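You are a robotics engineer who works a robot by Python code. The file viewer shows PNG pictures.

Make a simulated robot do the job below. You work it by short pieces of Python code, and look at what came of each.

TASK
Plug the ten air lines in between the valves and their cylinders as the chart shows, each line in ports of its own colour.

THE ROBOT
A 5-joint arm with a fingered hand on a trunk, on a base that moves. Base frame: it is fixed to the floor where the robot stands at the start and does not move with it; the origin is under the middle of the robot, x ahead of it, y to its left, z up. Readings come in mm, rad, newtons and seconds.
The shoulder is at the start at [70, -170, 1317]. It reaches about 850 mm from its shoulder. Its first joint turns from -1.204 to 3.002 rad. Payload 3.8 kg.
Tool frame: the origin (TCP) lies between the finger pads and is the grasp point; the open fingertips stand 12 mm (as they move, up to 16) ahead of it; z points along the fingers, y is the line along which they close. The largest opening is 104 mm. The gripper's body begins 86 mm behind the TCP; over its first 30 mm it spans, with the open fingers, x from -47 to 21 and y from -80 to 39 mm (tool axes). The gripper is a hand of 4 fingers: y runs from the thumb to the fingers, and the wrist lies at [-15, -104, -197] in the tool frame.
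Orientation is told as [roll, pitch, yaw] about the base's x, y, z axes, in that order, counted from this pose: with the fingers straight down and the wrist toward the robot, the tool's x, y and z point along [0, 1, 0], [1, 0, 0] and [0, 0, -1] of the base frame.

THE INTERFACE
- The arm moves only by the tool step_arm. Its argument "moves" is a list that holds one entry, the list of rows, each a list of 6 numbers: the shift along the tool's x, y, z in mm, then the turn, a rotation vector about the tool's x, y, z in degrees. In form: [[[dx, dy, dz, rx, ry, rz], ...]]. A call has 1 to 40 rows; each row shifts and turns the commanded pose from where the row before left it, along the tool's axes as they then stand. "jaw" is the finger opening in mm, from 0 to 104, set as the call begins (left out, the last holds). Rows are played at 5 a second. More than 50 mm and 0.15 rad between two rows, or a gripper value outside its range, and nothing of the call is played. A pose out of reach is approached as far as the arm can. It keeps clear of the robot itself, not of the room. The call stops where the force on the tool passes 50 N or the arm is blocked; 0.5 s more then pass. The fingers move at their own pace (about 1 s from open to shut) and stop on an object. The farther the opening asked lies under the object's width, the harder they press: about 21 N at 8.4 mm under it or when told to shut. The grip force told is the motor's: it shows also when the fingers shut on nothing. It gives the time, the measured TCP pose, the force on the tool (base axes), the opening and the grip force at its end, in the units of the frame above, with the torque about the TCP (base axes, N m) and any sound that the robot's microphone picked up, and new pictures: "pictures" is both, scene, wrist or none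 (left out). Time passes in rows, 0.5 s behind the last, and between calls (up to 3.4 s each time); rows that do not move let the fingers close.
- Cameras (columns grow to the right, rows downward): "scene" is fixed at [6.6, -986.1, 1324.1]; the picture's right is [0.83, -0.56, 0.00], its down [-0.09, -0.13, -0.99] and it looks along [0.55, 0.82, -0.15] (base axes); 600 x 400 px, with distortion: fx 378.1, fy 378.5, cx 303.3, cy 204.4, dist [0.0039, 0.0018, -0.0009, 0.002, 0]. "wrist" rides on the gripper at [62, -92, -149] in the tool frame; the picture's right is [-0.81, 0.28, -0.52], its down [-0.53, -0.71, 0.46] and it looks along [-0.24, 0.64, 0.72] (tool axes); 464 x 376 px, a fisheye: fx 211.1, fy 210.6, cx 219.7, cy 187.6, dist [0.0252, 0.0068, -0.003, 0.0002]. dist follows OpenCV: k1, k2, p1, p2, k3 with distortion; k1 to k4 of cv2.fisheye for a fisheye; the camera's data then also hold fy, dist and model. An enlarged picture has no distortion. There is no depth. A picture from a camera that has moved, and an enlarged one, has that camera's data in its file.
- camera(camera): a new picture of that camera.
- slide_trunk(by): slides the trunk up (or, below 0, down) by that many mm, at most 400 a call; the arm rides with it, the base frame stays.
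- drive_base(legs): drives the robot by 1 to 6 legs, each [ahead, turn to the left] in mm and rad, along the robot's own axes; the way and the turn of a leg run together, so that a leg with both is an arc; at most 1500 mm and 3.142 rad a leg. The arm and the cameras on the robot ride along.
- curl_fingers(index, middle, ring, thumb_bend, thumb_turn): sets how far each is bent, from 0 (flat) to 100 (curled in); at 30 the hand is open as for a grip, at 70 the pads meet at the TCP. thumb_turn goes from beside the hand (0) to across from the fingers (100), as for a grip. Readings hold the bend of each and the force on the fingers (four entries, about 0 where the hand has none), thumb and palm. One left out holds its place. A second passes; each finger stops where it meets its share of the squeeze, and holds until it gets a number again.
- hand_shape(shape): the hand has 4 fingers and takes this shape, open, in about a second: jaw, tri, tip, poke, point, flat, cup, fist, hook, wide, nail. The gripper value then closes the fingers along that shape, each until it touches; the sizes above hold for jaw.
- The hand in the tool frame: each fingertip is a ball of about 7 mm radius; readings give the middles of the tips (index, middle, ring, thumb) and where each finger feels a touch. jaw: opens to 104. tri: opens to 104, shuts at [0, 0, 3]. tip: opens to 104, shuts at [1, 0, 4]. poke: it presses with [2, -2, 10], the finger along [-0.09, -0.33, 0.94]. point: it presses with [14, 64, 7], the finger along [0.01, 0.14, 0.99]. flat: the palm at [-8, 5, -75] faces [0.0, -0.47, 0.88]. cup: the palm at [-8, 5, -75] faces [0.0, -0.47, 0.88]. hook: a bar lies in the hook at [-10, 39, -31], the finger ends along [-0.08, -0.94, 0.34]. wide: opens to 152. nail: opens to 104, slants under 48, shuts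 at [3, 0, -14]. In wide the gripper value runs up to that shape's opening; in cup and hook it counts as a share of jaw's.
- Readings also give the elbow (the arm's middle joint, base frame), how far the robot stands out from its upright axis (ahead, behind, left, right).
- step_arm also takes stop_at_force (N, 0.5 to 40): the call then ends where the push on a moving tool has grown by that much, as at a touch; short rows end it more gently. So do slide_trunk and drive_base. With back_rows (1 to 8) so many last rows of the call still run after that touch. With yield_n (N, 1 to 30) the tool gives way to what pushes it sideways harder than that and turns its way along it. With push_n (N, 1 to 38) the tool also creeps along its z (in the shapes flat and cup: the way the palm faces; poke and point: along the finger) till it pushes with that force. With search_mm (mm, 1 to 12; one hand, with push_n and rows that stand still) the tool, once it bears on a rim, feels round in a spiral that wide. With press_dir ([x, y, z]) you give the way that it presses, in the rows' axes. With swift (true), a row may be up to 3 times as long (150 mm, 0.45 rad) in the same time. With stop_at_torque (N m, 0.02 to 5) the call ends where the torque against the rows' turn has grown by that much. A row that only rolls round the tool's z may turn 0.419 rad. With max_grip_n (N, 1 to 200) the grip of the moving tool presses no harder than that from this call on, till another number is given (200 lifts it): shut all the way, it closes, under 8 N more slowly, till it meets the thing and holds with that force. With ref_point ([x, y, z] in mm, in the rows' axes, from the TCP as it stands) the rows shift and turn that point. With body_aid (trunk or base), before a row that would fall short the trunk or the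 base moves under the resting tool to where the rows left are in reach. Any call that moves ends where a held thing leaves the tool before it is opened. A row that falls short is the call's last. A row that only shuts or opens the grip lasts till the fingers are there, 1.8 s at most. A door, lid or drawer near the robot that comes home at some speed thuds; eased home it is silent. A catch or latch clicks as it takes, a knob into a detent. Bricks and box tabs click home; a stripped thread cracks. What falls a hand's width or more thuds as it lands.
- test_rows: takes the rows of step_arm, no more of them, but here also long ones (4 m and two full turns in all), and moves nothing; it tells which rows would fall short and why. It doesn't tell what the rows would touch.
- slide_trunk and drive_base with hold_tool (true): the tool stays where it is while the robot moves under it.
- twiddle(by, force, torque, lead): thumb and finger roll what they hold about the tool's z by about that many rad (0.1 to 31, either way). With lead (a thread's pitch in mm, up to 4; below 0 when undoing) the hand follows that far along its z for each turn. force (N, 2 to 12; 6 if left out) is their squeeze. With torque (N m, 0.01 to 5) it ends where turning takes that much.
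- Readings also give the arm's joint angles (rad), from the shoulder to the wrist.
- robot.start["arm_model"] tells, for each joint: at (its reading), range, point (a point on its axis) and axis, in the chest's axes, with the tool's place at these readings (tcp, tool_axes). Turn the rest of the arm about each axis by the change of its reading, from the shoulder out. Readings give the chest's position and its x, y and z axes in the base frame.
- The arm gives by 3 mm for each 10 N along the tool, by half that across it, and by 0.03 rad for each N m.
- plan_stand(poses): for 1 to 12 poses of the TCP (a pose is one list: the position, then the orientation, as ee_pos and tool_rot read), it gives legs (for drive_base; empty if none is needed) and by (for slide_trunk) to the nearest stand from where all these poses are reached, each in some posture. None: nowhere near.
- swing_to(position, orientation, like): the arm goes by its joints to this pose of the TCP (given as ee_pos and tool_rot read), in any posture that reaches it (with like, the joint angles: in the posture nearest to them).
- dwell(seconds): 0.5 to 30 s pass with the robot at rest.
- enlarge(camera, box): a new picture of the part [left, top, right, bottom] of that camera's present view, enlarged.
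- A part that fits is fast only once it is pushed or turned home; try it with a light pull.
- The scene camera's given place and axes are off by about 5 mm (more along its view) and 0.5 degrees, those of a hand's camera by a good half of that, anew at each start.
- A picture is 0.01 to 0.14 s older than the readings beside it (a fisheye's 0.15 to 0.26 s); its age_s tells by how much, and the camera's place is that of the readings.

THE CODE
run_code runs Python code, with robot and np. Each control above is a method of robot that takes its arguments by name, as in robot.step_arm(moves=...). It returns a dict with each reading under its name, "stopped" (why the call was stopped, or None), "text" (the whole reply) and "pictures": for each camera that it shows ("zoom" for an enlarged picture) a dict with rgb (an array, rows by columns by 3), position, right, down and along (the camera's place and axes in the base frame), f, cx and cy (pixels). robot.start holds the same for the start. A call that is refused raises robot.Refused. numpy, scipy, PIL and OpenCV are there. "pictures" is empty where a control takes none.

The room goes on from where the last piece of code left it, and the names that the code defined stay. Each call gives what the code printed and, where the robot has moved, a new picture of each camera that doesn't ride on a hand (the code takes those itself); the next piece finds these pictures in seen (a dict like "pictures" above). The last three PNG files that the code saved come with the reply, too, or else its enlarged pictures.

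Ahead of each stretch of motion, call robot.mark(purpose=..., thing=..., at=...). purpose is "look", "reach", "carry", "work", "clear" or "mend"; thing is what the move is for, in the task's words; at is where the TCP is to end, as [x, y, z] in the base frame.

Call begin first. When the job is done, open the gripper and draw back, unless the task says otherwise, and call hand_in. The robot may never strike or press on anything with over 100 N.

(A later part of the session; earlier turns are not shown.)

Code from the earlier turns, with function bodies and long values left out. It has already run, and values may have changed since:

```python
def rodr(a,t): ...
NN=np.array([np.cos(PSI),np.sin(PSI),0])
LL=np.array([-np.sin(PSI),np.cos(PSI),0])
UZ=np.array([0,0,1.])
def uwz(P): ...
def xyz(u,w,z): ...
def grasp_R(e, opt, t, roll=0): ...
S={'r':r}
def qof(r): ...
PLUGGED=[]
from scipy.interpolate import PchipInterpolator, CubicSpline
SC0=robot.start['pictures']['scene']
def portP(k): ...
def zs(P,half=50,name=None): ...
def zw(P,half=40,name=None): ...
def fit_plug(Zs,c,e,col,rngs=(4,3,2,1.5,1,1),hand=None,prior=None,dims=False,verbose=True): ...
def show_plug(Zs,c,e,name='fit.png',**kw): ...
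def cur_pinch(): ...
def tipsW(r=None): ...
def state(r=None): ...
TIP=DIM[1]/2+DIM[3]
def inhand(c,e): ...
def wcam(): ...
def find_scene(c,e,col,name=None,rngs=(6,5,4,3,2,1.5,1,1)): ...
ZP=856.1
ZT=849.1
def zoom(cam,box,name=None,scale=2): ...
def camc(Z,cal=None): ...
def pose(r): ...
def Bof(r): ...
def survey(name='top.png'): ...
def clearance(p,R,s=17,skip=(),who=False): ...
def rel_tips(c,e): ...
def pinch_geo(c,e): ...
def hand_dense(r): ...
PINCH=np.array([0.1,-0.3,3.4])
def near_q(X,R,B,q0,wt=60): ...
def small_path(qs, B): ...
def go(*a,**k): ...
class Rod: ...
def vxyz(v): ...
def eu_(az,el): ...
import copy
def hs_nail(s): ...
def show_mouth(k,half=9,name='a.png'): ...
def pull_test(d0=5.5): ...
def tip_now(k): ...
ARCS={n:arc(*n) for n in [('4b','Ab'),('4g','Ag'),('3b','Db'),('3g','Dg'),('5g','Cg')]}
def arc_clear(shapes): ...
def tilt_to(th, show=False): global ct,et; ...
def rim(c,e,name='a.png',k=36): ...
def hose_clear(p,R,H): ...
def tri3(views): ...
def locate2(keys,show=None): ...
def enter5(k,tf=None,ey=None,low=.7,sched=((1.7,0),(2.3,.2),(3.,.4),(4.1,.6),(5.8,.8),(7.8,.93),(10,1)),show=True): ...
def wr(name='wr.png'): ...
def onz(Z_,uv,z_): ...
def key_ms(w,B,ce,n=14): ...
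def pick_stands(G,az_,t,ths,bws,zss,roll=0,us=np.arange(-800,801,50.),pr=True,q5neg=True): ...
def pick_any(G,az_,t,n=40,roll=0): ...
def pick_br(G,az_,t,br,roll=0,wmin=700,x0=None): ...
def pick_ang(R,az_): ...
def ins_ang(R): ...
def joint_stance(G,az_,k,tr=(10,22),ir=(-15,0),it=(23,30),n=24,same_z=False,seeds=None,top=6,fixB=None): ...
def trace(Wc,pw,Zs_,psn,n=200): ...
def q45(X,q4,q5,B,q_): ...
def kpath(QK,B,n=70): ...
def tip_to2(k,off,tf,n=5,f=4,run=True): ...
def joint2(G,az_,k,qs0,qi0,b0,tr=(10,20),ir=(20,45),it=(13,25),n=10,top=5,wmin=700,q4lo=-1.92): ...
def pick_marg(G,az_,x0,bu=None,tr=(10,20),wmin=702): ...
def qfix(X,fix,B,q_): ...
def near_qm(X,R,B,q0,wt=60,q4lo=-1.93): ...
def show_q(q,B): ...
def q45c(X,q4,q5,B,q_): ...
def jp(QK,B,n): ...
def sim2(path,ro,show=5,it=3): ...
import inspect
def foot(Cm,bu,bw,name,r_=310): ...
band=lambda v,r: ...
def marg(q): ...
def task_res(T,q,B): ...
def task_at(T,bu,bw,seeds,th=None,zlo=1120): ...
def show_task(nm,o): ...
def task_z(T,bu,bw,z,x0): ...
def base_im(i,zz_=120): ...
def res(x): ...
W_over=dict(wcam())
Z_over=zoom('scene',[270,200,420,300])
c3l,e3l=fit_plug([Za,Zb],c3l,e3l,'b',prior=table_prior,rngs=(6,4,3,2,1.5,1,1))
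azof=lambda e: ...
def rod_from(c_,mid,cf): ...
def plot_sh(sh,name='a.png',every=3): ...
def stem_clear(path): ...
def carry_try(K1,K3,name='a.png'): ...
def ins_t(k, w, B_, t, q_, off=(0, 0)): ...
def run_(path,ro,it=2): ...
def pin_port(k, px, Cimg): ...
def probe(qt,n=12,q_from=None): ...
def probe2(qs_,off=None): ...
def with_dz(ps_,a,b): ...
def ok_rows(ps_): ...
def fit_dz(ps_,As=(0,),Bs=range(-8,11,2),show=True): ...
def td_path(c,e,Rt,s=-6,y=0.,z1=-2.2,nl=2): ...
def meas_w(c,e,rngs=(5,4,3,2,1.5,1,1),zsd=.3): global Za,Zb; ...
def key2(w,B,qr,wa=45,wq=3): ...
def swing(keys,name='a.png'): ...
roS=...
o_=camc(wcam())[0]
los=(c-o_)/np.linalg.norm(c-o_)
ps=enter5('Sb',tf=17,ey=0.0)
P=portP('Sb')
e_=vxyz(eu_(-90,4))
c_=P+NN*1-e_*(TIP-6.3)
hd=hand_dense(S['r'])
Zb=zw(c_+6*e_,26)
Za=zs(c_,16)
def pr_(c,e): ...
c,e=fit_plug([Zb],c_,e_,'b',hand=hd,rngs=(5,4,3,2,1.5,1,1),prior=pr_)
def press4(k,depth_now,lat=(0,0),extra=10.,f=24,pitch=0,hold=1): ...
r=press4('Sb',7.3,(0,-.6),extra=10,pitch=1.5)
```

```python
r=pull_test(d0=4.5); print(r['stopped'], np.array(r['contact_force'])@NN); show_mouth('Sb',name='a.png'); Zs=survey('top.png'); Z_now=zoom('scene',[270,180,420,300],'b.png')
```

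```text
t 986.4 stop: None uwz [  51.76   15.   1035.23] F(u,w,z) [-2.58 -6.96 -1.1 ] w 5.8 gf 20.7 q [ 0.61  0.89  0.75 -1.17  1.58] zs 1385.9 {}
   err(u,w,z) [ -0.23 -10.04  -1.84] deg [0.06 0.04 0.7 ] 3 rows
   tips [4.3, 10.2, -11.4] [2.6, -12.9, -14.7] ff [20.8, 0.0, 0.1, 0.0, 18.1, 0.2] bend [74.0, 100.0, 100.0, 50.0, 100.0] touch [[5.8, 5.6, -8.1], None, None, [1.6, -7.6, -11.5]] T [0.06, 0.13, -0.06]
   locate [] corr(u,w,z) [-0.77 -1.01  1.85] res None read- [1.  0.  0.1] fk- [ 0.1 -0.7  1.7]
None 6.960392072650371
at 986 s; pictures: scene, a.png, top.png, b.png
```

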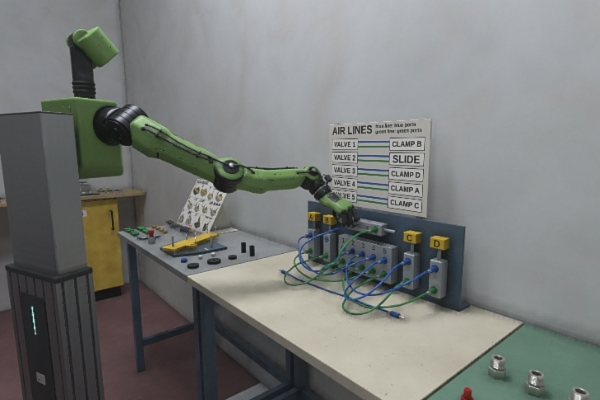

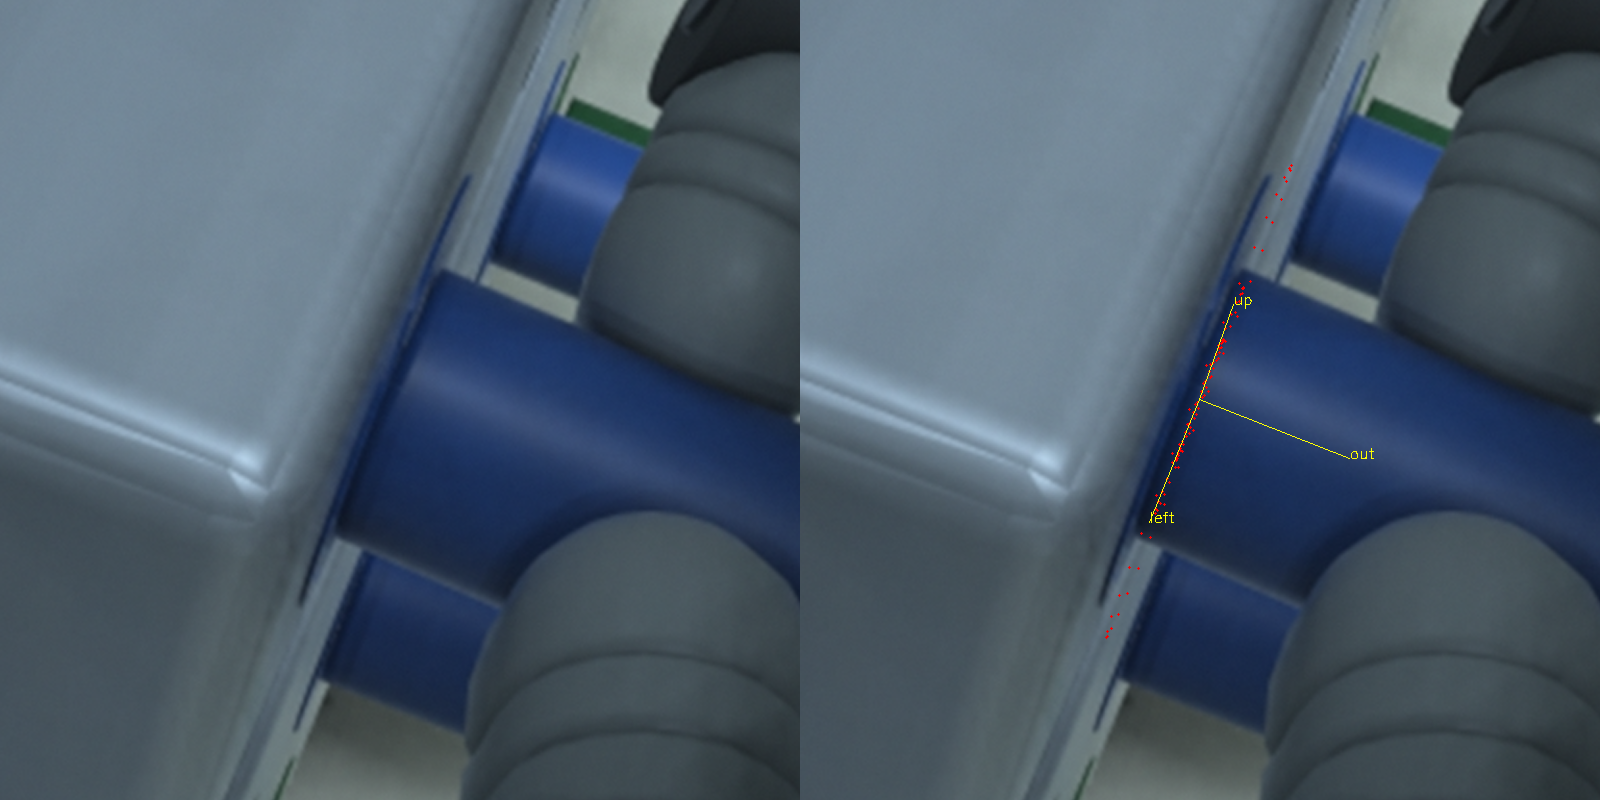

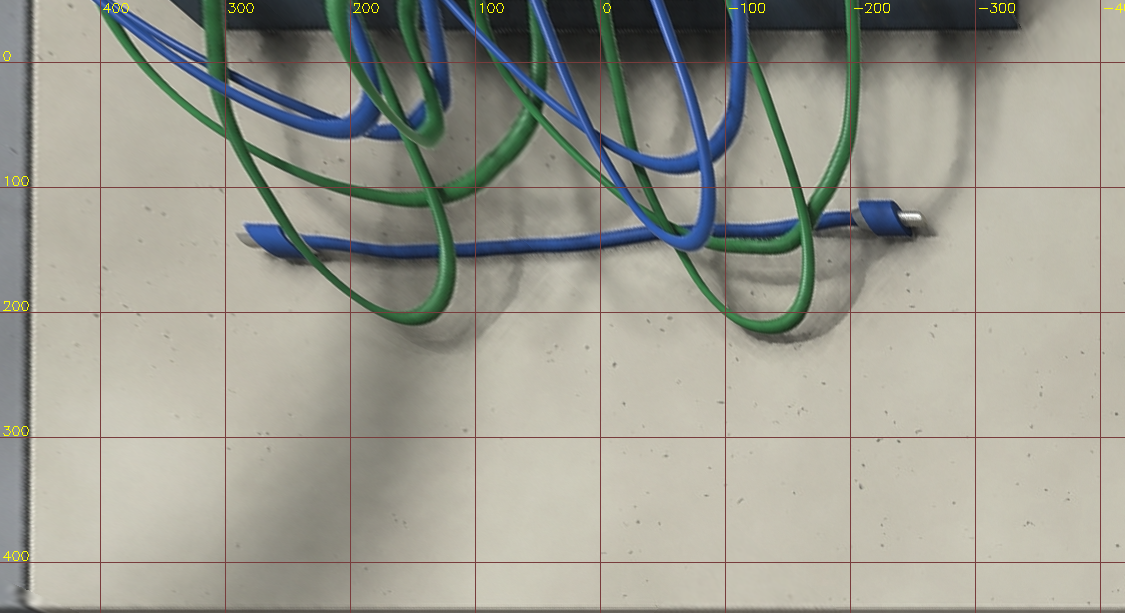

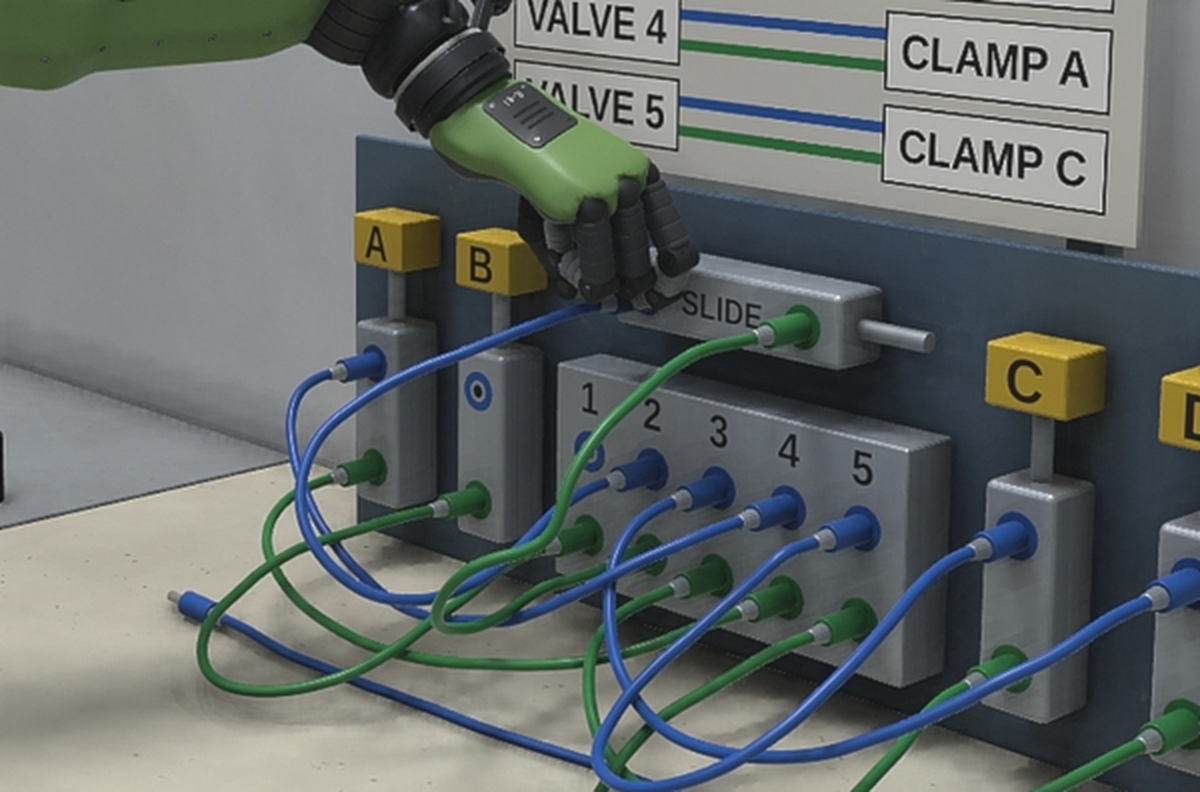

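```python
PLUGGED.append('Sb'); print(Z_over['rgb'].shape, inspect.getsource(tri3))
g_=trace(W_over,np.array([(258,567),(300,545),(335,510),(350,470),(356,420),(352,360)])/2,Z_over,np.array([(280,415),(225,445),(200,490),(215,540),(270,590),(350,628),(450,638),(520,637)])/2); print(np.round(g_[::3]).astype(int).tolist())
b_=trace(W_over,np.array([(222,562),(265,548),(300,505),(318,450),(322,400),(318,350)])/2,Z_over,np.array([(278,290),(240,315),(228,360),(245,435),(285,505),(345,560),(420,585),(490,585),(550,565)])/2); print(np.round(b_[::3]).astype(int).tolist())
l_=trace(W_over,np.array([(252,480),(310,478),(370,474),(410,455),(427,420),(412,390),(370,376),(310,385),(255,401)])/2,Z_over,np.array([(398,453),(300,478),(200,525),(135,590),(125,640),(170,671),(260,663),(350,622),(440,555),(530,503)])/2); print(np.round(l_[::3]).astype(int).tolist())
B=Bof(S['r']); bu,bw=uwz(np.r_[B[:2],0])[:2]; th0=np.degrees(B[2])
G3=c3l-6*e3l; G3[2]=ZP-2; T5=('p',G3,azof(e3l),(8,16))
sL3=[[-.7,1.2,1.5,-.3,1.6,28,1380],[-.3,.7,1.5,-.7,1.2,28,1400],[-.5,1.,1.2,-.1,1.4,40,1420],[.3,.1,1.7,-1.5,.3,0,1300]]
for th in (15,22,th0,36,45,55): show_task(f'pick {th:.0f}',task_at(T5,bu,bw,sL3,th=th))
```

```text
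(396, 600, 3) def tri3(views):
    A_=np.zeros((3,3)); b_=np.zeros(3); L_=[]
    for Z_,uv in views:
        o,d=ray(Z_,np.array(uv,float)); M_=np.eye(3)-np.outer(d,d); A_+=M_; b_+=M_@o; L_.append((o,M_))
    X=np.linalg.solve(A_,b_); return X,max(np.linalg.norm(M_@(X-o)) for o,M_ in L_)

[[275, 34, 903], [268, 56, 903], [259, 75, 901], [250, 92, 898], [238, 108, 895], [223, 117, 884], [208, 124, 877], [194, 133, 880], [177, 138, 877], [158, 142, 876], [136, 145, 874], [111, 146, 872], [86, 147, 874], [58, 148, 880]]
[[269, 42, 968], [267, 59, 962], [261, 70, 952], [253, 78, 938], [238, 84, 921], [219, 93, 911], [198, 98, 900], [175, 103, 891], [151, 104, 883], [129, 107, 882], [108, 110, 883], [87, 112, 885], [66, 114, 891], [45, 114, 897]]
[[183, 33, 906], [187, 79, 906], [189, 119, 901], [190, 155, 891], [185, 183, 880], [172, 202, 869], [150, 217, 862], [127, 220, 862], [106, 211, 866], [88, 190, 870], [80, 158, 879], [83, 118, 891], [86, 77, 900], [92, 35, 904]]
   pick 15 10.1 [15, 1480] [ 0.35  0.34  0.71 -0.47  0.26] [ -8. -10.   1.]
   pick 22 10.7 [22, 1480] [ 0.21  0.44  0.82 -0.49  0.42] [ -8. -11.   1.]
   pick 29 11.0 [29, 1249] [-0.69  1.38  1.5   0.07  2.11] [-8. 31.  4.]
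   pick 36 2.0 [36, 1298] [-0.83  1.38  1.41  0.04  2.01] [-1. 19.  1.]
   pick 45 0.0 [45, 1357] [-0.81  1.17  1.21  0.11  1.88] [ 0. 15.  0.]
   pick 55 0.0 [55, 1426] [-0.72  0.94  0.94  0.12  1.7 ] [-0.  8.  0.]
at 986 s; pictures: none, as the robot has not moved
```

```python
ARCS[('1g','Bg')]=np.vstack([[180,13,906],l_[::2],[92,13,906]]); ARCS[('2b','Sb')]=roS.x[:-1]+np.outer(np.linspace(1,0,len(roS.x)-1),[-2,-33,-2.5])
x=ARCS[('4g','Ag')].copy(); x[:,2]-=6*np.clip((x[:,1]-55)/90,0,1); x[:,1]-=3*np.clip((x[:,1]-55)/90,0,1); ARCS[('4g','Ag')]=x
print(np.round(hs_nail(11)).astype(int).tolist())
for t in (-10,-5,0,5,10,15):
    out=[]
    for ro in (-12,-6,0,6):
        for yw in (0,):
            R_=grasp_R(vxyz(eu_(azof(e3l)+yw,0)),1,np.radians(t),np.radians(ro)); p_=G3+2*UZ-R_@PINCH; h=hose_clear(p_,R_,hs_nail(11)); out.append((ro,int(np.degrees(np.arcsin(R_[2,1]))),{k:v[:2] for k,v in h.items() if v[0]<8}))
    print(t,out)
```

```text
[[3, 10, -14, 7], [4, 28, -15, 8], [4, 36, -26, 7], [5, 43, -36, 8], [8, 36, -58, 10], [12, 29, -80, 11], [3, -12, -15, 8], [3, -35, -21, 9], [3, -41, -38, 10], [3, -47, -55, 12], [3, -45, -80, 18], [-9, -4, -47, 7], [-11, 4, -31, 8], [-12, 19, -32, 8], [-14, 32, -33, 9], [-25, -7, -55, 7], [-27, 1, -39, 8], [-30, 15, -39, 8], [-33, 28, -39, 9], [-35, 29, -60, 10], [-36, 28, -85, 11], [-30, 0, -92, 17], [-30, -30, -105, 17], [5, 0, -92, 17], [-13, -40, -112, 34], [-15, -70, -152, 36], [-15, -104, -197, 48], [65, -100, -158, 20], [38, -92, -160, 14]]
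-10 [(-12, 12, {'4bAb': (5, 20), '4gAg': (-4, 18)}), (-6, 6, {'4bAb': (3, 20), '4gAg': (-8, 18)}), (0, 0, {'4bAb': (6, 20), '4gAg': (-9, 18)}), (6, -6, {'4bAb': (3, 21), '4gAg': (-5, 18)})]
-5 [(-12, 12, {'4bAb': (4, 20), '4gAg': (-7, 18)}), (-6, 6, {'4bAb': (4, 20), '4gAg': (-9, 18)}), (0, 0, {'4bAb': (6, 21), '4gAg': (-7, 18)}), (6, -6, {'4bAb': (1, 21), '4gAg': (-3, 17)})]
0 [(-12, 12, {'4bAb': (4, 20), '4gAg': (-9, 18), '1gBg': (6, 19)}), (-6, 6, {'4bAb': (6, 20), '4gAg': (-9, 18), '1gBg': (5, 19)}), (0, 0, {'4bAb': (4, 21), '4gAg': (-5, 18), '1gBg': (4, 19)}), (6, -6, {'4bAb': (0, 21), '4gAg': (-4, 4), '1gBg': (4, 19)})]
5 [(-12, 12, {'4bAb': (6, 20), '4gAg': (-9, 18), '1gBg': (1, 19)}), (-6, 6, {'4gAg': (-5, 18), '1gBg': (0, 19)}), (0, 0, {'4bAb': (3, 21), '4gAg': (-2, 18), '1gBg': (0, 19)}), (6, -6, {'4bAb': (0, 21), '4gAg': (-6, 4), '1gBg': (1, 19)})]
10 [(-12, 12, {'4gAg': (-7, 18), '1gBg': (-3, 19)}), (-6, 6, {'4gAg': (-3, 18), '1gBg': (-2, 19)}), (0, 0, {'4bAb': (4, 21), '4gAg': (-2, 4), '1gBg': (-1, 19)}), (6, -6, {'4bAb': (1, 21), '4gAg': (-8, 4), '1gBg': (0, 19)})]
15 [(-12, 12, {'4gAg': (-3, 18), '1gBg': (-6, 19)}), (-6, 6, {'4gAg': (0, 18), '1gBg': (-3, 19)}), (0, 0, {'4bAb': (5, 21), '4gAg': (-3, 4), '1gBg': (-1, 19)}), (6, -6, {'4bAb': (4, 21), '4gAg': (-8, 4), '1gBg': (-3, 20)})]
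at 986 s; pictures: none, as the robot has not moved
```

```python
for nm,px in (('cyl1',(244.5,252.2)),('cyl2',(253,255.4)),('disc1',(233.7,257.3)),('disc2',(215.4,261.3)),('disc3',(194.5,266.3))): print(nm,np.round(onz(SC0,px,ZT)))
c3r,e3r,_=find_scene(xyz(-228,124,ZP),vxyz(eu_(183,0)),'b'); 
rL=Rod([uwz(c3l),[200,149,852],[100,149,852],[0,141,852],[-100,136,852],[-190,128,853],uwz(c3r)],EI=2.4e6,mu=.14)
def piv_sim(K,ro,mu=.14,Mf=13,n=70,pr=12,t0=0.):
    # K rows: u,w,z,az,pitch of the unpivoted plug ; the plug pivots in the pinch above the friction moment Mf
    ro=copy.deepcopy(ro); ro.mu=mu; K=np.array(K,float); d=np.r_[0,np.cumsum(np.linalg.norm(np.diff(K[:,:3],axis=0),axis=1)+1.5*np.linalg.norm(np.diff(K[:,3:],axis=0),axis=1))]; f=PchipInterpolator(d/d[-1],K); sh=[]; dv=t0; log=[]
    for i,s_ in enumerate(np.linspace(0,1,n)):
        k=f(s_)
        for it in range(3):
            e_=eu_(k[3],k[4]+dv); m=ro.step(k[:3],e_,it=16); up=np.array([0,0,1.])-e_*e_[2]; up/=np.linalg.norm(up); sd=np.cross(up,e_); Mu=-m@up/1e3
            if abs(Mu)>Mf: dv+=np.sign(Mu)*min(4,(abs(Mu)-Mf)*.8)
        sh.append(ro.x.copy()); log.append((np.round(k).astype(int).tolist(),round(Mu),round(m@sd/1e3),round(dv),ro.far()))
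    if pr:
        for i in list(range(0,n,n//pr))+[n-1]: print('  ',*log[i])
    print('   mu',mu,'end',log[-1][1:],'max side',max(abs(l[2]) for l in log),'max w',round(max(x[-3:,1].max() for x in sh)),'max u of far',round(max(x[-3:,0].max() for x in sh)))
    return ro,sh
K1=[(250,146,856,-2,0),(330,152,875,0,4),(430,175,905,5,10),(530,215,975,10,20),(620,260,1060,12,28),(610,190,1130,-15,35),(510,90,1160,-65,38),(380,60,1160,-100,38),(240,70,1100,-110,30),(130,75,1010,-102,15),(92,46,954,-90,0),(92,14,954,-90,0)]
ro,sh=piv_sim(K1,rL); plot_sh(sh,'a.png',every=3); arc_clear(sh[:25])
for mu_ in (.08,.25): piv_sim(K1,rL,mu=mu_,pr=0)
```

```text
cyl1 [597. 106. 849.]
cyl2 [530. 104. 849.]
disc1 [561. 182. 849.]
disc2 [562. 267. 849.]
disc3 [557. 360. 849.]
  fit c [ 766.47 -309.26  856.03] uwz [-230.49  127.82  856.03] e(u,w,z) [-1.0, 0.025, 0.008] n [84] med 0.08 sd [0.53 0.49 0.32 0.4  0.27]
   [250, 146, 856, -2, 0] -258 0 -12 ([-122, 134, 864], -177)
   [348, 155, 880, 1, 5] 12 -1 -42 ([-97, 135, 875], -176)
   [439, 178, 909, 5, 11] 13 0 -30 ([-37, 138, 930], -175)
   [515, 208, 963, 9, 19] 14 0 -20 ([41, 143, 937], -173)
   [598, 248, 1027, 12, 25] 14 0 -7 ([151, 159, 938], -168)
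   [618, 244, 1090, 6, 31] 14 -1 5 ([219, 174, 923], -168)
   [606, 179, 1135, -20, 35] 13 -2 15 ([257, 179, 902], -173)
   [560, 123, 1154, -45, 37] 13 -1 20 ([256, 178, 902], 179)
   [497, 85, 1160, -70, 38] 13 3 24 ([243, 180, 905], 172)
   [421, 64, 1160, -93, 38] 11 6 24 ([189, 201, 898], 167)
   [335, 62, 1150, -105, 37] 9 14 24 ([163, 218, 879], 163)
   [244, 70, 1103, -110, 30] 10 28 24 ([152, 228, 864], 166)
   [166, 74, 1046, -106, 22] 9 2 24 ([79, 450, 853], 120)
   [107, 68, 978, -96, 7] -5 0 24 ([121, 485, 776], 90)
   [92, 14, 954, -90, 0] -11 2 18 ([125, 462, 812], 83)
   mu 0.14 end (-11, 2, 18, ([125, 462, 812], 83)) max side 29 max w 492 max u of far 280
   arcs 4bAb:0@15 4gAg:27@0 3bDb:7@10 3gDg:24@2 5gCg:5@1 5bCb:18@8 2gSg:21@9 1gBg:33@0 2bSb:5@9
   mu 0.08 end (-11, 1, 17, ([110, 463, 811], 86)) max side 12 max w 494 max u of far 284
   mu 0.25 end (-13, 40, 18, ([152, 230, 856], -179)) max side 60 max w 230 max u of far 241
at 986 s; pictures: a.png
```

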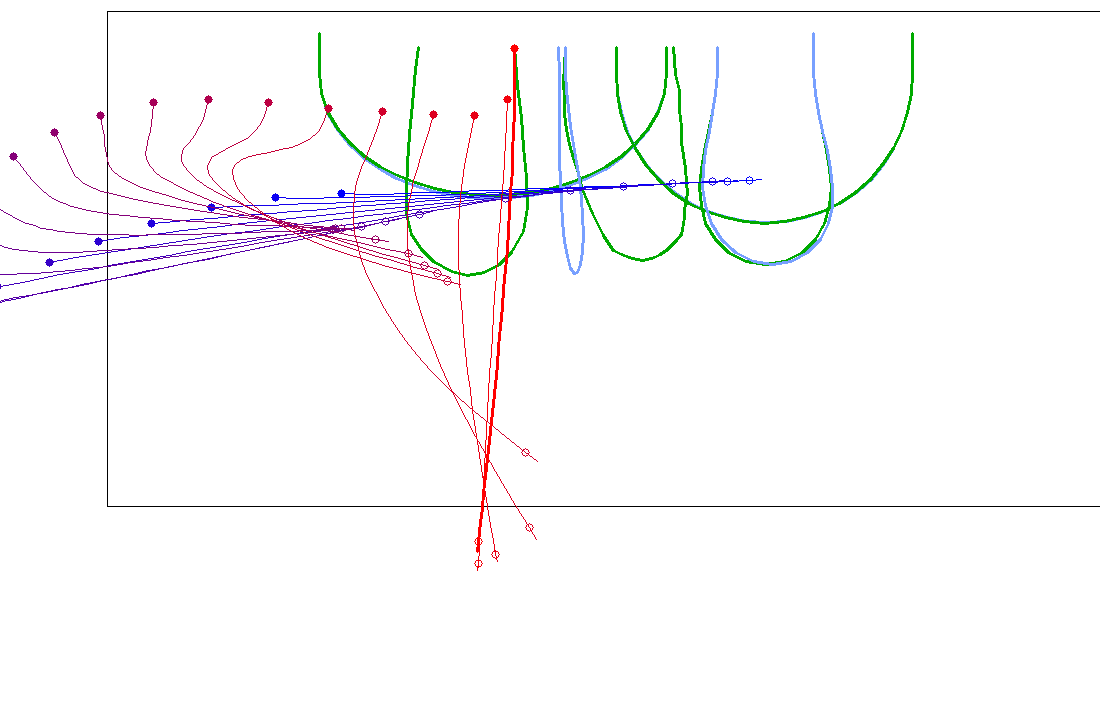

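```python
print(uwz(c3l),np.round(rL.x[::3]).astype(int).tolist()); r_=copy.deepcopy(rL)
for i in range(6): m=r_.step(uwz(c3l),eu_(-2,0),it=22); print(np.round(m/1e3),r_.far())
r_=copy.deepcopy(rL)
for i in range(6): m=r_.step(np.array([250,146,856.]),eu_(-2,0),it=16); print(np.round(m/1e3),r_.far())
```

```text
[250.41 146.33 855.93] [[250, 146, 856], [190, 149, 852], [136, 149, 852], [82, 148, 852], [28, 143, 852], [-26, 140, 852], [-80, 137, 852], [-134, 133, 852], [-188, 128, 853], [-243, 128, 857]]
[ -0.  -0. 265.] ([-135, 133, 863], -177)
[ -0.  -0. 265.] ([-116, 135, 864], -177)
[ -0.  -0. 265.] ([-110, 135, 865], -177)
[ -0.  -0. 265.] ([-107, 135, 865], -177)
[ -0.  -0. 265.] ([-105, 135, 865], -177)
[ -0.  -0. 265.] ([-105, 135, 865], -177)
[ -0.  -0. 265.] ([-150, 132, 859], -176)
[ -0.  -0. 265.] ([-119, 134, 864], -177)
[ -0.  -0. 265.] ([-112, 134, 864], -177)
[ -0.  -0. 265.] ([-109, 135, 865], -177)
[ -0.  -0. 265.] ([-107, 135, 865], -177)
[ -0.  -0. 265.] ([-106, 135, 865], -177)
at 986 s; pictures: none, as the robot has not moved
```

```python
r_=copy.deepcopy(rL); print(eu_(-2,0), r_.l, r_.k[:3], r_.m[:4], ZT)
for i in range(5): r_.step(uwz(c3l),eu_(-2,0),it=1); print(np.round(r_.x[:6],1).tolist(),r_.far())
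```

```text
[ 1.   -0.03  0.  ] [24.   18.04 18.04 18.04 18.04 18.04 18.04 18.04 18.04 18.04 18.04 18.04 18.04 18.04 18.04 18.04 18.04 18.04 18.04 18.04 18.04 18.04 18.04 18.04 18.04 24.   13.  ] [266666.67 133333.33 133333.33] [ 0.  9. 18. 18.] 849.1
[[250.4, 146.3, 855.9], [226.4, 147.2, 855.9], [208.1, 148.9, 854.5], [190.0, 149.1, 858.7], [171.9, 149.1, 860.0], [153.8, 149.1, 859.9]] ([-231, 128, 856], 179)
[[250.4, 146.3, 855.9], [226.4, 147.2, 855.9], [207.8, 148.8, 857.6], [190.5, 149.0, 865.0], [172.5, 149.1, 867.8], [154.4, 149.1, 867.9]] ([-230, 128, 856], -179)
[[250.4, 146.3, 855.9], [226.4, 147.2, 855.9], [208.0, 148.6, 860.9], [191.7, 148.8, 870.9], [173.8, 148.9, 875.4], [155.6, 149.0, 875.9]] ([-229, 128, 856], -179)
[[250.4, 146.3, 855.9], [226.4, 147.2, 855.9], [208.7, 148.4, 864.0], [193.4, 148.6, 876.3], [175.8, 148.8, 882.6], [157.4, 148.9, 883.8]] ([-227, 128, 856], -179)
[[250.4, 146.3, 855.9], [226.4, 147.2, 855.9], [209.7, 148.1, 866.9], [195.5, 148.3, 881.1], [178.3, 148.5, 889.2], [159.7, 148.7, 891.5]] ([-225, 128, 856], -178)
at 986 s; pictures: none, as the robot has not moved
```

```python
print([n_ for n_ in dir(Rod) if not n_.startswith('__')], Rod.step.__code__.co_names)
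plain=[n_ for n_ in dir(Rod) if n_.startswith('step') and n_ not in ('step','step2')][0]; print(plain)
def piv_sim(K,ro,mu=.14,Mf=13,n=70,pr=12,t0=0.,sup=1.1):
    ro=copy.deepcopy(ro); ro.mu=mu; K=np.array(K,float); d=np.r_[0,np.cumsum(np.linalg.norm(np.diff(K[:,:3],axis=0),axis=1)+1.5*np.linalg.norm(np.diff(K[:,3:],axis=0),axis=1))]; f=PchipInterpolator(d/d[-1],K); sh=[]; dv=t0; log=[]
    for i,s_ in enumerate(np.linspace(0,1,n)):
        k=f(s_); st=getattr(ro,plain if s_<sup else 'step')
        for it in range(3):
            e_=eu_(k[3],k[4]+dv); m=st(k[:3],e_,it=18); up=np.array([0,0,1.])-e_*e_[2]; up/=np.linalg.norm(up); sd=np.cross(up,e_); Mu=-m@up/1e3
            if abs(Mu)>Mf and it>0: dv+=np.sign(Mu)*min(4,(abs(Mu)-Mf)*.8)
        sh.append(ro.x.copy()); log.append((np.round(k).astype(int).tolist(),round(Mu),round(m@sd/1e3),round(dv),ro.far()))
    if pr:
        for i in list(range(0,n,n//pr))+[n-1]: print('  ',*log[i])
    print('   mu',mu,'end',log[-1][1:],'max side',max(abs(l[2]) for l in log),'max w',round(max(x[-3:,1].max() for x in sh)),'max u of far',round(max(x[-3:,0].max() for x in sh)))
    return ro,sh
ro,sh=piv_sim(K1,rL,sup=.75); plot_sh(sh,'a.png',every=3); arc_clear(sh[:25])
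```

```text
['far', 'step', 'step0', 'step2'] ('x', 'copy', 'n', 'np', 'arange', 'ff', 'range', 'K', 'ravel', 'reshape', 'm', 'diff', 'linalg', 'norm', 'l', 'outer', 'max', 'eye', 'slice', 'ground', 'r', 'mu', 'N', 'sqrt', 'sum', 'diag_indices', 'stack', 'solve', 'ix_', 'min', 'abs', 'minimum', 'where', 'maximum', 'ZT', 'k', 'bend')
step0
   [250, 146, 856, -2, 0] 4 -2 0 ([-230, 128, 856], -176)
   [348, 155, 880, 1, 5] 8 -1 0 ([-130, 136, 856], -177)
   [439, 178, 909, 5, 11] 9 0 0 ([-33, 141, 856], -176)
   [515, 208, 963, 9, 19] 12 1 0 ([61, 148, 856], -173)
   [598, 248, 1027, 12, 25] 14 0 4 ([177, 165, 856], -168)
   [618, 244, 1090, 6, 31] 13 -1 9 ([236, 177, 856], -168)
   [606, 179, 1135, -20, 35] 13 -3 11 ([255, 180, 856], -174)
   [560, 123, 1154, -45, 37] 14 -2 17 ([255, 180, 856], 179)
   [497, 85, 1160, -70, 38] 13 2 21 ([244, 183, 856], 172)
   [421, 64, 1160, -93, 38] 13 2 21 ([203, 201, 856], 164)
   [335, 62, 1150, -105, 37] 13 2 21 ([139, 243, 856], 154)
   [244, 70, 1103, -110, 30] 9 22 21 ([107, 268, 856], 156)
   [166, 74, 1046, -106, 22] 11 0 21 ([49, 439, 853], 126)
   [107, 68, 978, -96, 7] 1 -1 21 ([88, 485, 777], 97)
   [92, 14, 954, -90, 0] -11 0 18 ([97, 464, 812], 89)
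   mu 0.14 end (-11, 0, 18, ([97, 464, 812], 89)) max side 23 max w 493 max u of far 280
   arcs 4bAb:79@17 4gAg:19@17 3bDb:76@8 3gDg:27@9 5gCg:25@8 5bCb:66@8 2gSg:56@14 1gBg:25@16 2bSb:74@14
at 986 s; pictures: a.png
```

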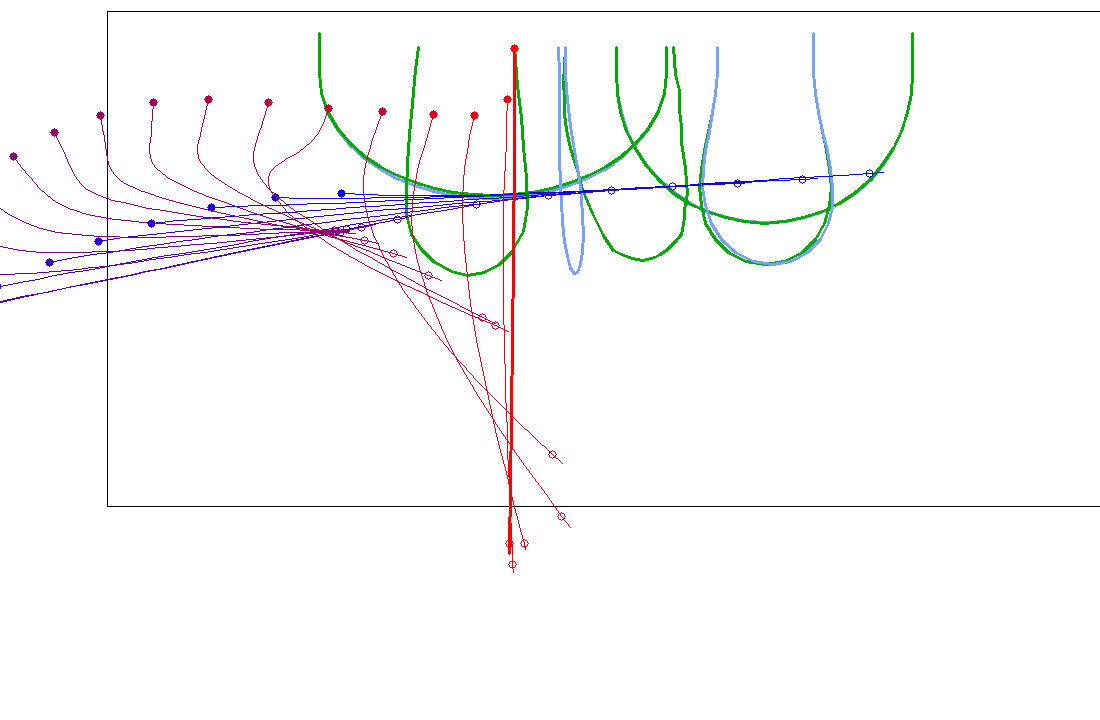

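```python
def low_keys(azs,we=345,ae=-12): return [(250,146,856,-2,0),(300,148,868,-1,2),(390,152,874,0,3),(455,160,874,-4,3),(456,185,874,azs*.7,3),(448,250,874,azs,3),(436,we,872,azs,3),(430,we+5,857,ae,0)]
for azs in (-25,-33):
    for mu_ in (.1,.14,.25): ro,sh=piv_sim(low_keys(azs),rL,mu=mu_,n=40,pr=8 if mu_==.14 else 0)
ro,sh=piv_sim(low_keys(-30),rL,mu=.14,n=40,pr=0); plot_sh(sh,'a.png',every=2); arc_clear(sh)
```

```text
mu 0.1 end (5, -7, 0, ([4, 186, 856], -136)) max side 16 max w 203 max u of far 36
   [250, 146, 856, -2, 0] 4 -2 0 ([-230, 128, 856], -176)
   [306, 148, 869, -1, 2] 7 -1 0 ([-174, 133, 856], -176)
   [365, 151, 873, 0, 3] 8 -1 0 ([-114, 137, 856], -177)
   [430, 155, 874, -1, 3] 8 -1 0 ([-50, 140, 856], -177)
   [456, 171, 874, -11, 3] 8 -7 0 ([-21, 142, 856], -173)
   [453, 216, 874, -23, 3] 8 -13 0 ([-8, 145, 856], -160)
   [445, 276, 874, -25, 3] 8 -16 0 ([5, 153, 856], -149)
   [438, 340, 872, -25, 3] 8 -18 0 ([22, 171, 856], -139)
   [430, 350, 857, -12, 0] 5 -7 0 ([15, 171, 856], -132)
   mu 0.14 end (5, -7, 0, ([15, 171, 856], -132)) max side 18 max w 189 max u of far 40
   mu 0.25 end (5, -7, 0, ([22, 158, 856], -131)) max side 22 max w 177 max u of far 43
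   mu 0.1 end (5, -6, 0, ([-6, 208, 856], -140)) max side 17 max w 223 max u of far 41
   [250, 146, 856, -2, 0] 4 -2 0 ([-230, 128, 856], -176)
   [308, 148, 869, -1, 2] 7 -1 0 ([-171, 133, 856], -176)
   [371, 151, 874, 0, 3] 8 -1 0 ([-108, 137, 856], -177)
   [439, 156, 874, -2, 3] 8 -1 0 ([-40, 141, 856], -176)
   [456, 175, 874, -17, 3] 8 -9 0 ([-17, 142, 856], -169)
   [452, 220, 874, -31, 3] 8 -15 0 ([0, 149, 856], -156)
   [444, 283, 874, -33, 3] 8 -18 0 ([15, 162, 856], -145)
   [436, 345, 872, -33, 3] 8 -20 0 ([29, 182, 856], -136)
   [430, 350, 857, -12, 0] 5 -5 0 ([13, 182, 856], -131)
   mu 0.14 end (5, -5, 0, ([13, 182, 856], -131)) max side 20 max w 201 max u of far 47
   mu 0.25 end (5, -4, 0, ([28, 164, 856], -126)) max side 25 max w 184 max u of far 50
   mu 0.14 end (5, -5, 0, ([14, 178, 856], -131)) max side 19 max w 196 max u of far 44
   arcs 4bAb:83@2 4gAg:21@3 3bDb:76@14 3gDg:27@15 5gCg:25@13 5bCb:66@13 2gSg:59@18 1gBg:10@26 2bSb:74@37
at 986 s; pictures: a.png
```

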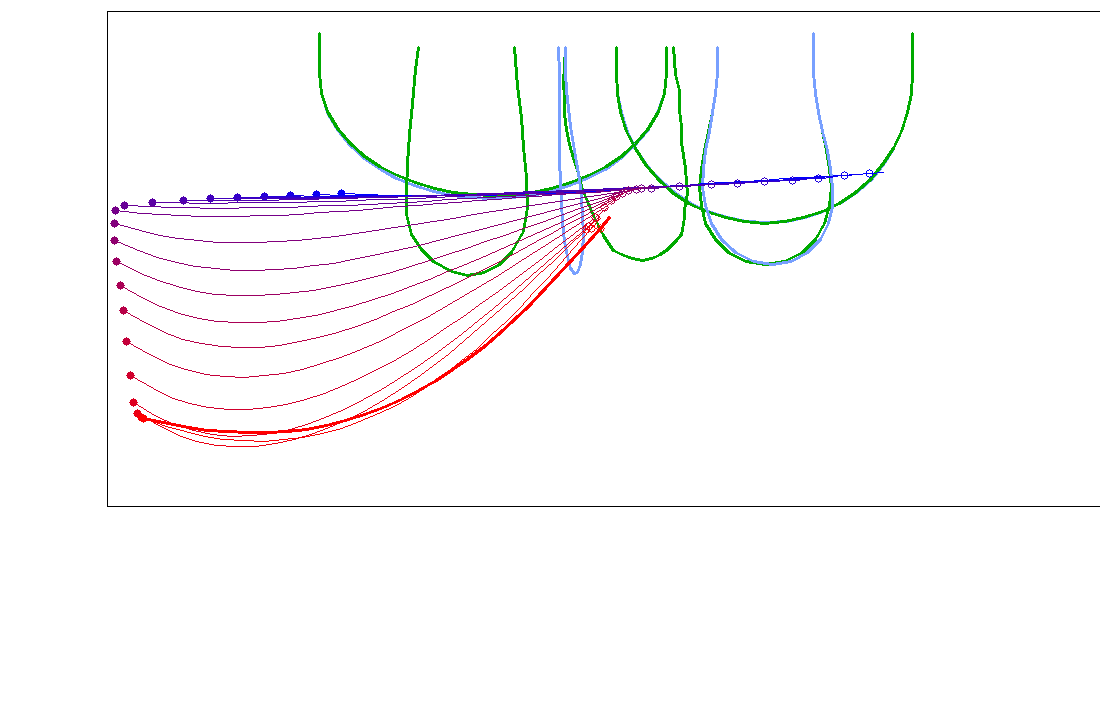

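```python
def low_keys(azs,wm=260,um=410,we=290,ae=-15): return [(250,146,856,-2,0),(300,148,868,-1,2),(390,152,874,0,3),(455,160,874,-6,3),(450,190,874,azs*.55,3),((450+um)/2,(190+wm)/2,874,azs*.9,3),(um,wm,874,azs,3),((um+430)/2+3,(wm+we)/2+8,870,(azs+ae)/2,2),(430,we,857,ae,0)]
for azs,wm in ((-70,280),(-80,250),(-65,330)):
    print(azs,wm)
    for mu_ in (.1,.14,.22): ro,sh=piv_sim(low_keys(azs,wm,we=max(300,wm+10)),rL,mu=mu_,n=44,pr=11 if (mu_==.14 and azs==-70) else 0)
ro,sh=piv_sim(low_keys(-70,290,we=310),rL,mu=.14,n=44,pr=0); plot_sh(sh,'a.png',every=2); arc_clear(sh)
```

```text
-70 280
   mu 0.1 end (5, -1, 0, ([-45, 317, 856], -169)) max side 21 max w 322 max u of far 40
   [250, 146, 856, -2, 0] 4 -2 0 ([-230, 128, 856], -176)
   [298, 148, 868, -1, 2] 7 -1 0 ([-182, 132, 856], -176)
   [350, 150, 873, 0, 3] 8 -1 0 ([-130, 136, 856], -177)
   [401, 153, 874, 0, 3] 8 -1 0 ([-78, 139, 856], -177)
   [453, 158, 874, -5, 3] 8 -3 0 ([-26, 142, 856], -175)
   [453, 173, 874, -21, 3] 8 -10 0 ([-17, 143, 856], -168)
   [448, 197, 874, -44, 3] 8 -18 0 ([4, 155, 856], -155)
   [435, 224, 874, -59, 3] 8 -23 0 ([20, 173, 856], -145)
   [416, 263, 874, -68, 3] 9 -25 0 ([29, 193, 856], -136)
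   [414, 291, 873, -62, 3] 8 -21 0 ([32, 205, 856], -132)
   [425, 299, 867, -35, 2] 7 -7 0 ([7, 214, 856], -134)
   [430, 300, 857, -15, 0] 5 -2 0 ([-25, 226, 856], -148)
   mu 0.14 end (5, -2, 0, ([-25, 226, 856], -148)) max side 25 max w 238 max u of far 48
   mu 0.22 end (5, 2, 0, ([15, 175, 856], -126)) max side 31 max w 196 max u of far 51
-80 250
   mu 0.1 end (5, 0, 0, ([-44, 367, 856], -179)) max side 21 max w 367 max u of far 48
   mu 0.14 end (5, -2, 0, ([-30, 243, 856], -151)) max side 26 max w 255 max u of far 55
   mu 0.22 end (5, 1, 0, ([12, 178, 856], -127)) max side 31 max w 199 max u of far 56
-65 330
   mu 0.1 end (5, -2, 0, ([-42, 329, 856], -164)) max side 21 max w 336 max u of far 39
   mu 0.14 end (5, -3, 0, ([-16, 241, 856], -143)) max side 25 max w 255 max u of far 52
   mu 0.22 end (5, 1, 0, ([29, 191, 856], -121)) max side 31 max w 213 max u of far 60
   mu 0.14 end (5, -2, 0, ([-23, 232, 856], -147)) max side 25 max w 245 max u of far 50
   arcs 4bAb:83@2 4gAg:21@3 3bDb:76@13 3gDg:27@14 5gCg:25@12 5bCb:66@12 2gSg:59@17 1gBg:10@24 2bSb:75@28
at 986 s; pictures: a.png
```

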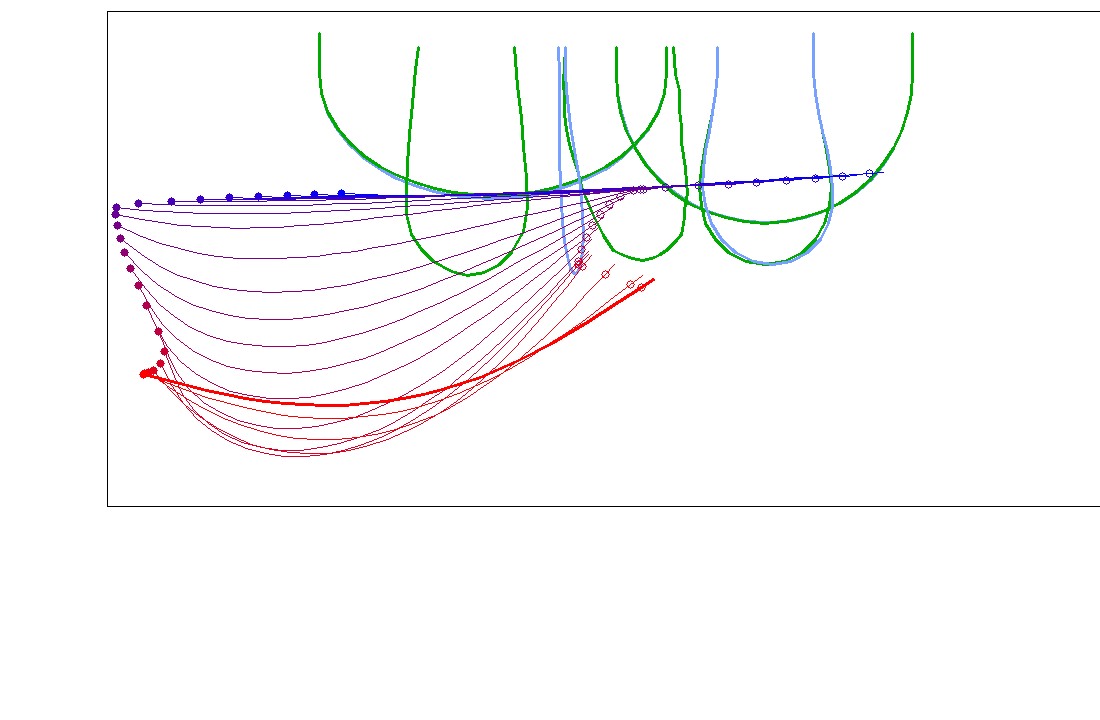

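```python
def drag_keys(az_,X,Y,ze=880): return [(250,146,856,-2,0),(300,148,868,-1,2),(390,152,874,0,3),(450,170,876,-4,3),(455,260,ze,az_*.7,3),(430,380,ze,az_,3),(*X,ze,az_,3),(*Y,ze,az_,3),(430,385,872,az_,2),(430,380,857,az_*.4,0)]
for az_,X,Y in ((-25,(280,570),(355,478)),(-25,(230,630),(330,505)),(-40,(280,570),(355,478)),(-25,(400,640),(415,510))):
    print(az_,X)
    for mu_ in (.1,.14,.22): ro,sh=piv_sim(drag_keys(az_,X,Y),rL,mu=mu_,n=50,pr=0)
ro,sh=piv_sim(drag_keys(-25,(280,570),(355,478)),rL,mu=.14,n=50,pr=12); plot_sh(sh,'a.png',every=2)
```

```text
-25 (280, 570)
   mu 0.1 end (-13, 1, 7, ([-47, 385, 856], -170)) max side 21 max w 390 max u of far 45
   mu 0.14 end (5, -1, 0, ([-29, 299, 856], -150)) max side 25 max w 310 max u of far 53
   mu 0.22 end (5, 2, 0, ([11, 242, 856], -127)) max side 29 max w 266 max u of far 62
-25 (230, 630)
   mu 0.1 end (-18, 4, 5, ([-45, 420, 856], -173)) max side 27 max w 422 max u of far 45
   mu 0.14 end (-13, 2, 7, ([-43, 367, 856], -163)) max side 36 max w 373 max u of far 53
   mu 0.22 end (-3, 4, 5, ([-22, 304, 856], -144)) max side 31 max w 320 max u of far 64
-40 (280, 570)
   mu 0.1 end (-2, 2, 5, ([-42, 418, 856], -171)) max side 23 max w 422 max u of far 50
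   mu 0.14 end (-14, 2, 7, ([-36, 365, 856], -157)) max side 34 max w 374 max u of far 62
   mu 0.22 end (-2, 5, 4, ([13, 274, 856], -127)) max side 42 max w 294 max u of far 73
-25 (400, 640)
   mu 0.1 end (-223, 7, 29, ([215, 451, 555], 158)) max side 21 max w 675 max u of far 399
   mu 0.14 end (-24, 8, 5, ([-42, 419, 856], -171)) max side 23 max w 423 max u of far 96
   mu 0.22 end (-22, 12, 5, ([-28, 365, 856], -150)) max side 37 max w 377 max u of far 119
   [250, 146, 856, -2, 0] 4 -2 0 ([-230, 128, 856], -176)
   [324, 149, 870, -1, 2] 7 -1 0 ([-155, 134, 856], -177)
   [403, 154, 874, 0, 3] 8 -1 0 ([-76, 138, 856], -177)
   [452, 183, 877, -6, 3] 9 -5 0 ([-24, 142, 856], -172)
   [455, 255, 880, -17, 3] 9 -12 0 ([0, 150, 856], -156)
   [446, 327, 880, -23, 3] 10 -16 0 ([22, 167, 856], -142)
   [422, 398, 880, -25, 3] 10 -19 0 ([36, 188, 856], -130)
   [365, 480, 880, -25, 3] 10 -22 0 ([42, 211, 856], -114)
   [301, 549, 880, -25, 3] 11 -24 0 ([37, 246, 856], -100)
   [283, 566, 880, -25, 3] 12 -23 0 ([32, 261, 856], -96)
   [340, 496, 880, -25, 3] 11 -13 0 ([-5, 275, 856], -110)
   [401, 424, 878, -25, 3] 9 -11 0 ([-19, 286, 856], -135)
   [430, 382, 866, -20, 1] 7 -6 0 ([-19, 296, 856], -147)
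   [430, 380, 857, -10, 0] 5 -1 0 ([-29, 299, 856], -150)
   mu 0.14 end (5, -1, 0, ([-29, 299, 856], -150)) max side 25 max w 310 max u of far 53
at 986 s; pictures: a.png
```

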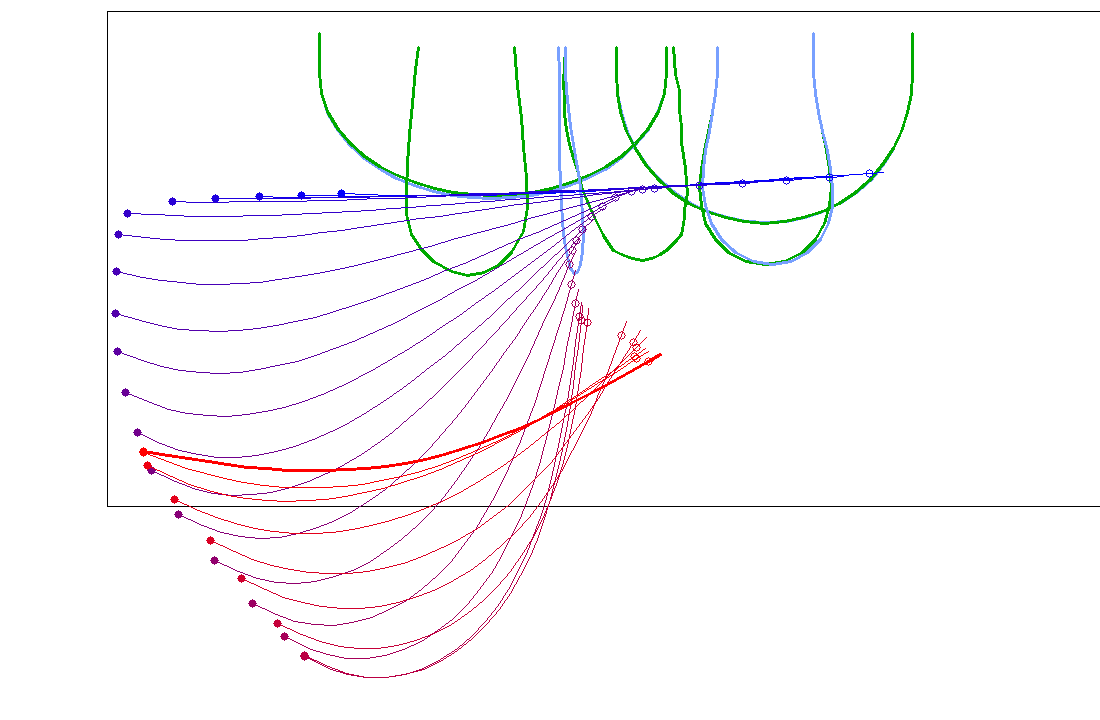

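```python
Ka=[(250,146,856,-2,0),(330,152,875,2,4),(440,200,905,12,10),(540,320,980,28,22),(640,440,1070,36,33),(690,440,1120,25,40),(700,300,1160,-5,45),(620,130,1190,-40,48),(480,50,1190,-72,48),(340,55,1170,-98,45),(220,70,1090,-108,32),(130,72,1005,-102,16),(92,46,954,-90,0),(92,14,954,-90,0)]
ro,sh=piv_sim(Ka,rL,sup=.8,n=80,pr=16); plot_sh(sh,'a.png',every=3); arc_clear(sh[:30])
for mu_ in (.08,.22): piv_sim(Ka,rL,mu=mu_,pr=0,sup=.8,n=80)
```

```text
[250, 146, 856, -2, 0] 4 -2 0 ([-230, 128, 856], -176)
   [360, 159, 882, 4, 5] 8 0 0 ([-118, 134, 856], -177)
   [452, 210, 911, 14, 11] 10 2 0 ([-15, 138, 856], -173)
   [514, 285, 957, 24, 19] 12 2 0 ([76, 149, 856], -165)
   [575, 372, 1010, 32, 26] 13 2 1 ([182, 180, 856], -156)
   [638, 440, 1069, 36, 33] 13 1 4 ([293, 235, 856], -151)
   [693, 432, 1130, 20, 41] 13 -1 4 ([370, 275, 856], -152)
   [700, 326, 1155, 0, 44] 13 -1 6 ([373, 273, 856], -168)
   [683, 228, 1176, -19, 47] 13 -1 7 ([374, 270, 857], 175)
   [630, 141, 1190, -37, 48] 13 0 10 ([372, 266, 856], 157)
   [557, 77, 1190, -56, 48] 13 0 15 ([366, 268, 856], 138)
   [463, 50, 1190, -75, 48] 13 1 16 ([350, 290, 856], 118)
   [364, 54, 1175, -95, 46] 13 0 17 ([338, 332, 856], 98)
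   [271, 64, 1131, -105, 39] 13 0 18 ([347, 383, 856], 77)
   [186, 71, 1061, -107, 27] 11 2 18 ([367, 420, 856], 61)
   [115, 69, 986, -99, 11] 6 17 18 ([377, 426, 856], 51)
   [92, 14, 954, -90, 0] -13 11 16 ([328, 396, 856], 42)
   mu 0.14 end (-13, 11, 16, ([328, 396, 856], 42)) max side 17 max w 439 max u of far 398
   arcs 4bAb:79@16 4gAg:19@16 3bDb:77@8 3gDg:29@8 5gCg:26@7 5bCb:67@7 2gSg:55@13 1gBg:22@20 2bSb:74@13
   mu 0.08 end (-10, 8, 14, ([295, 419, 856], 48)) max side 11 max w 457 max u of far 402
   mu 0.22 end (-13, 15, 16, ([375, 353, 856], 31)) max side 31 max w 394 max u of far 437
at 986 s; pictures: a.png
```

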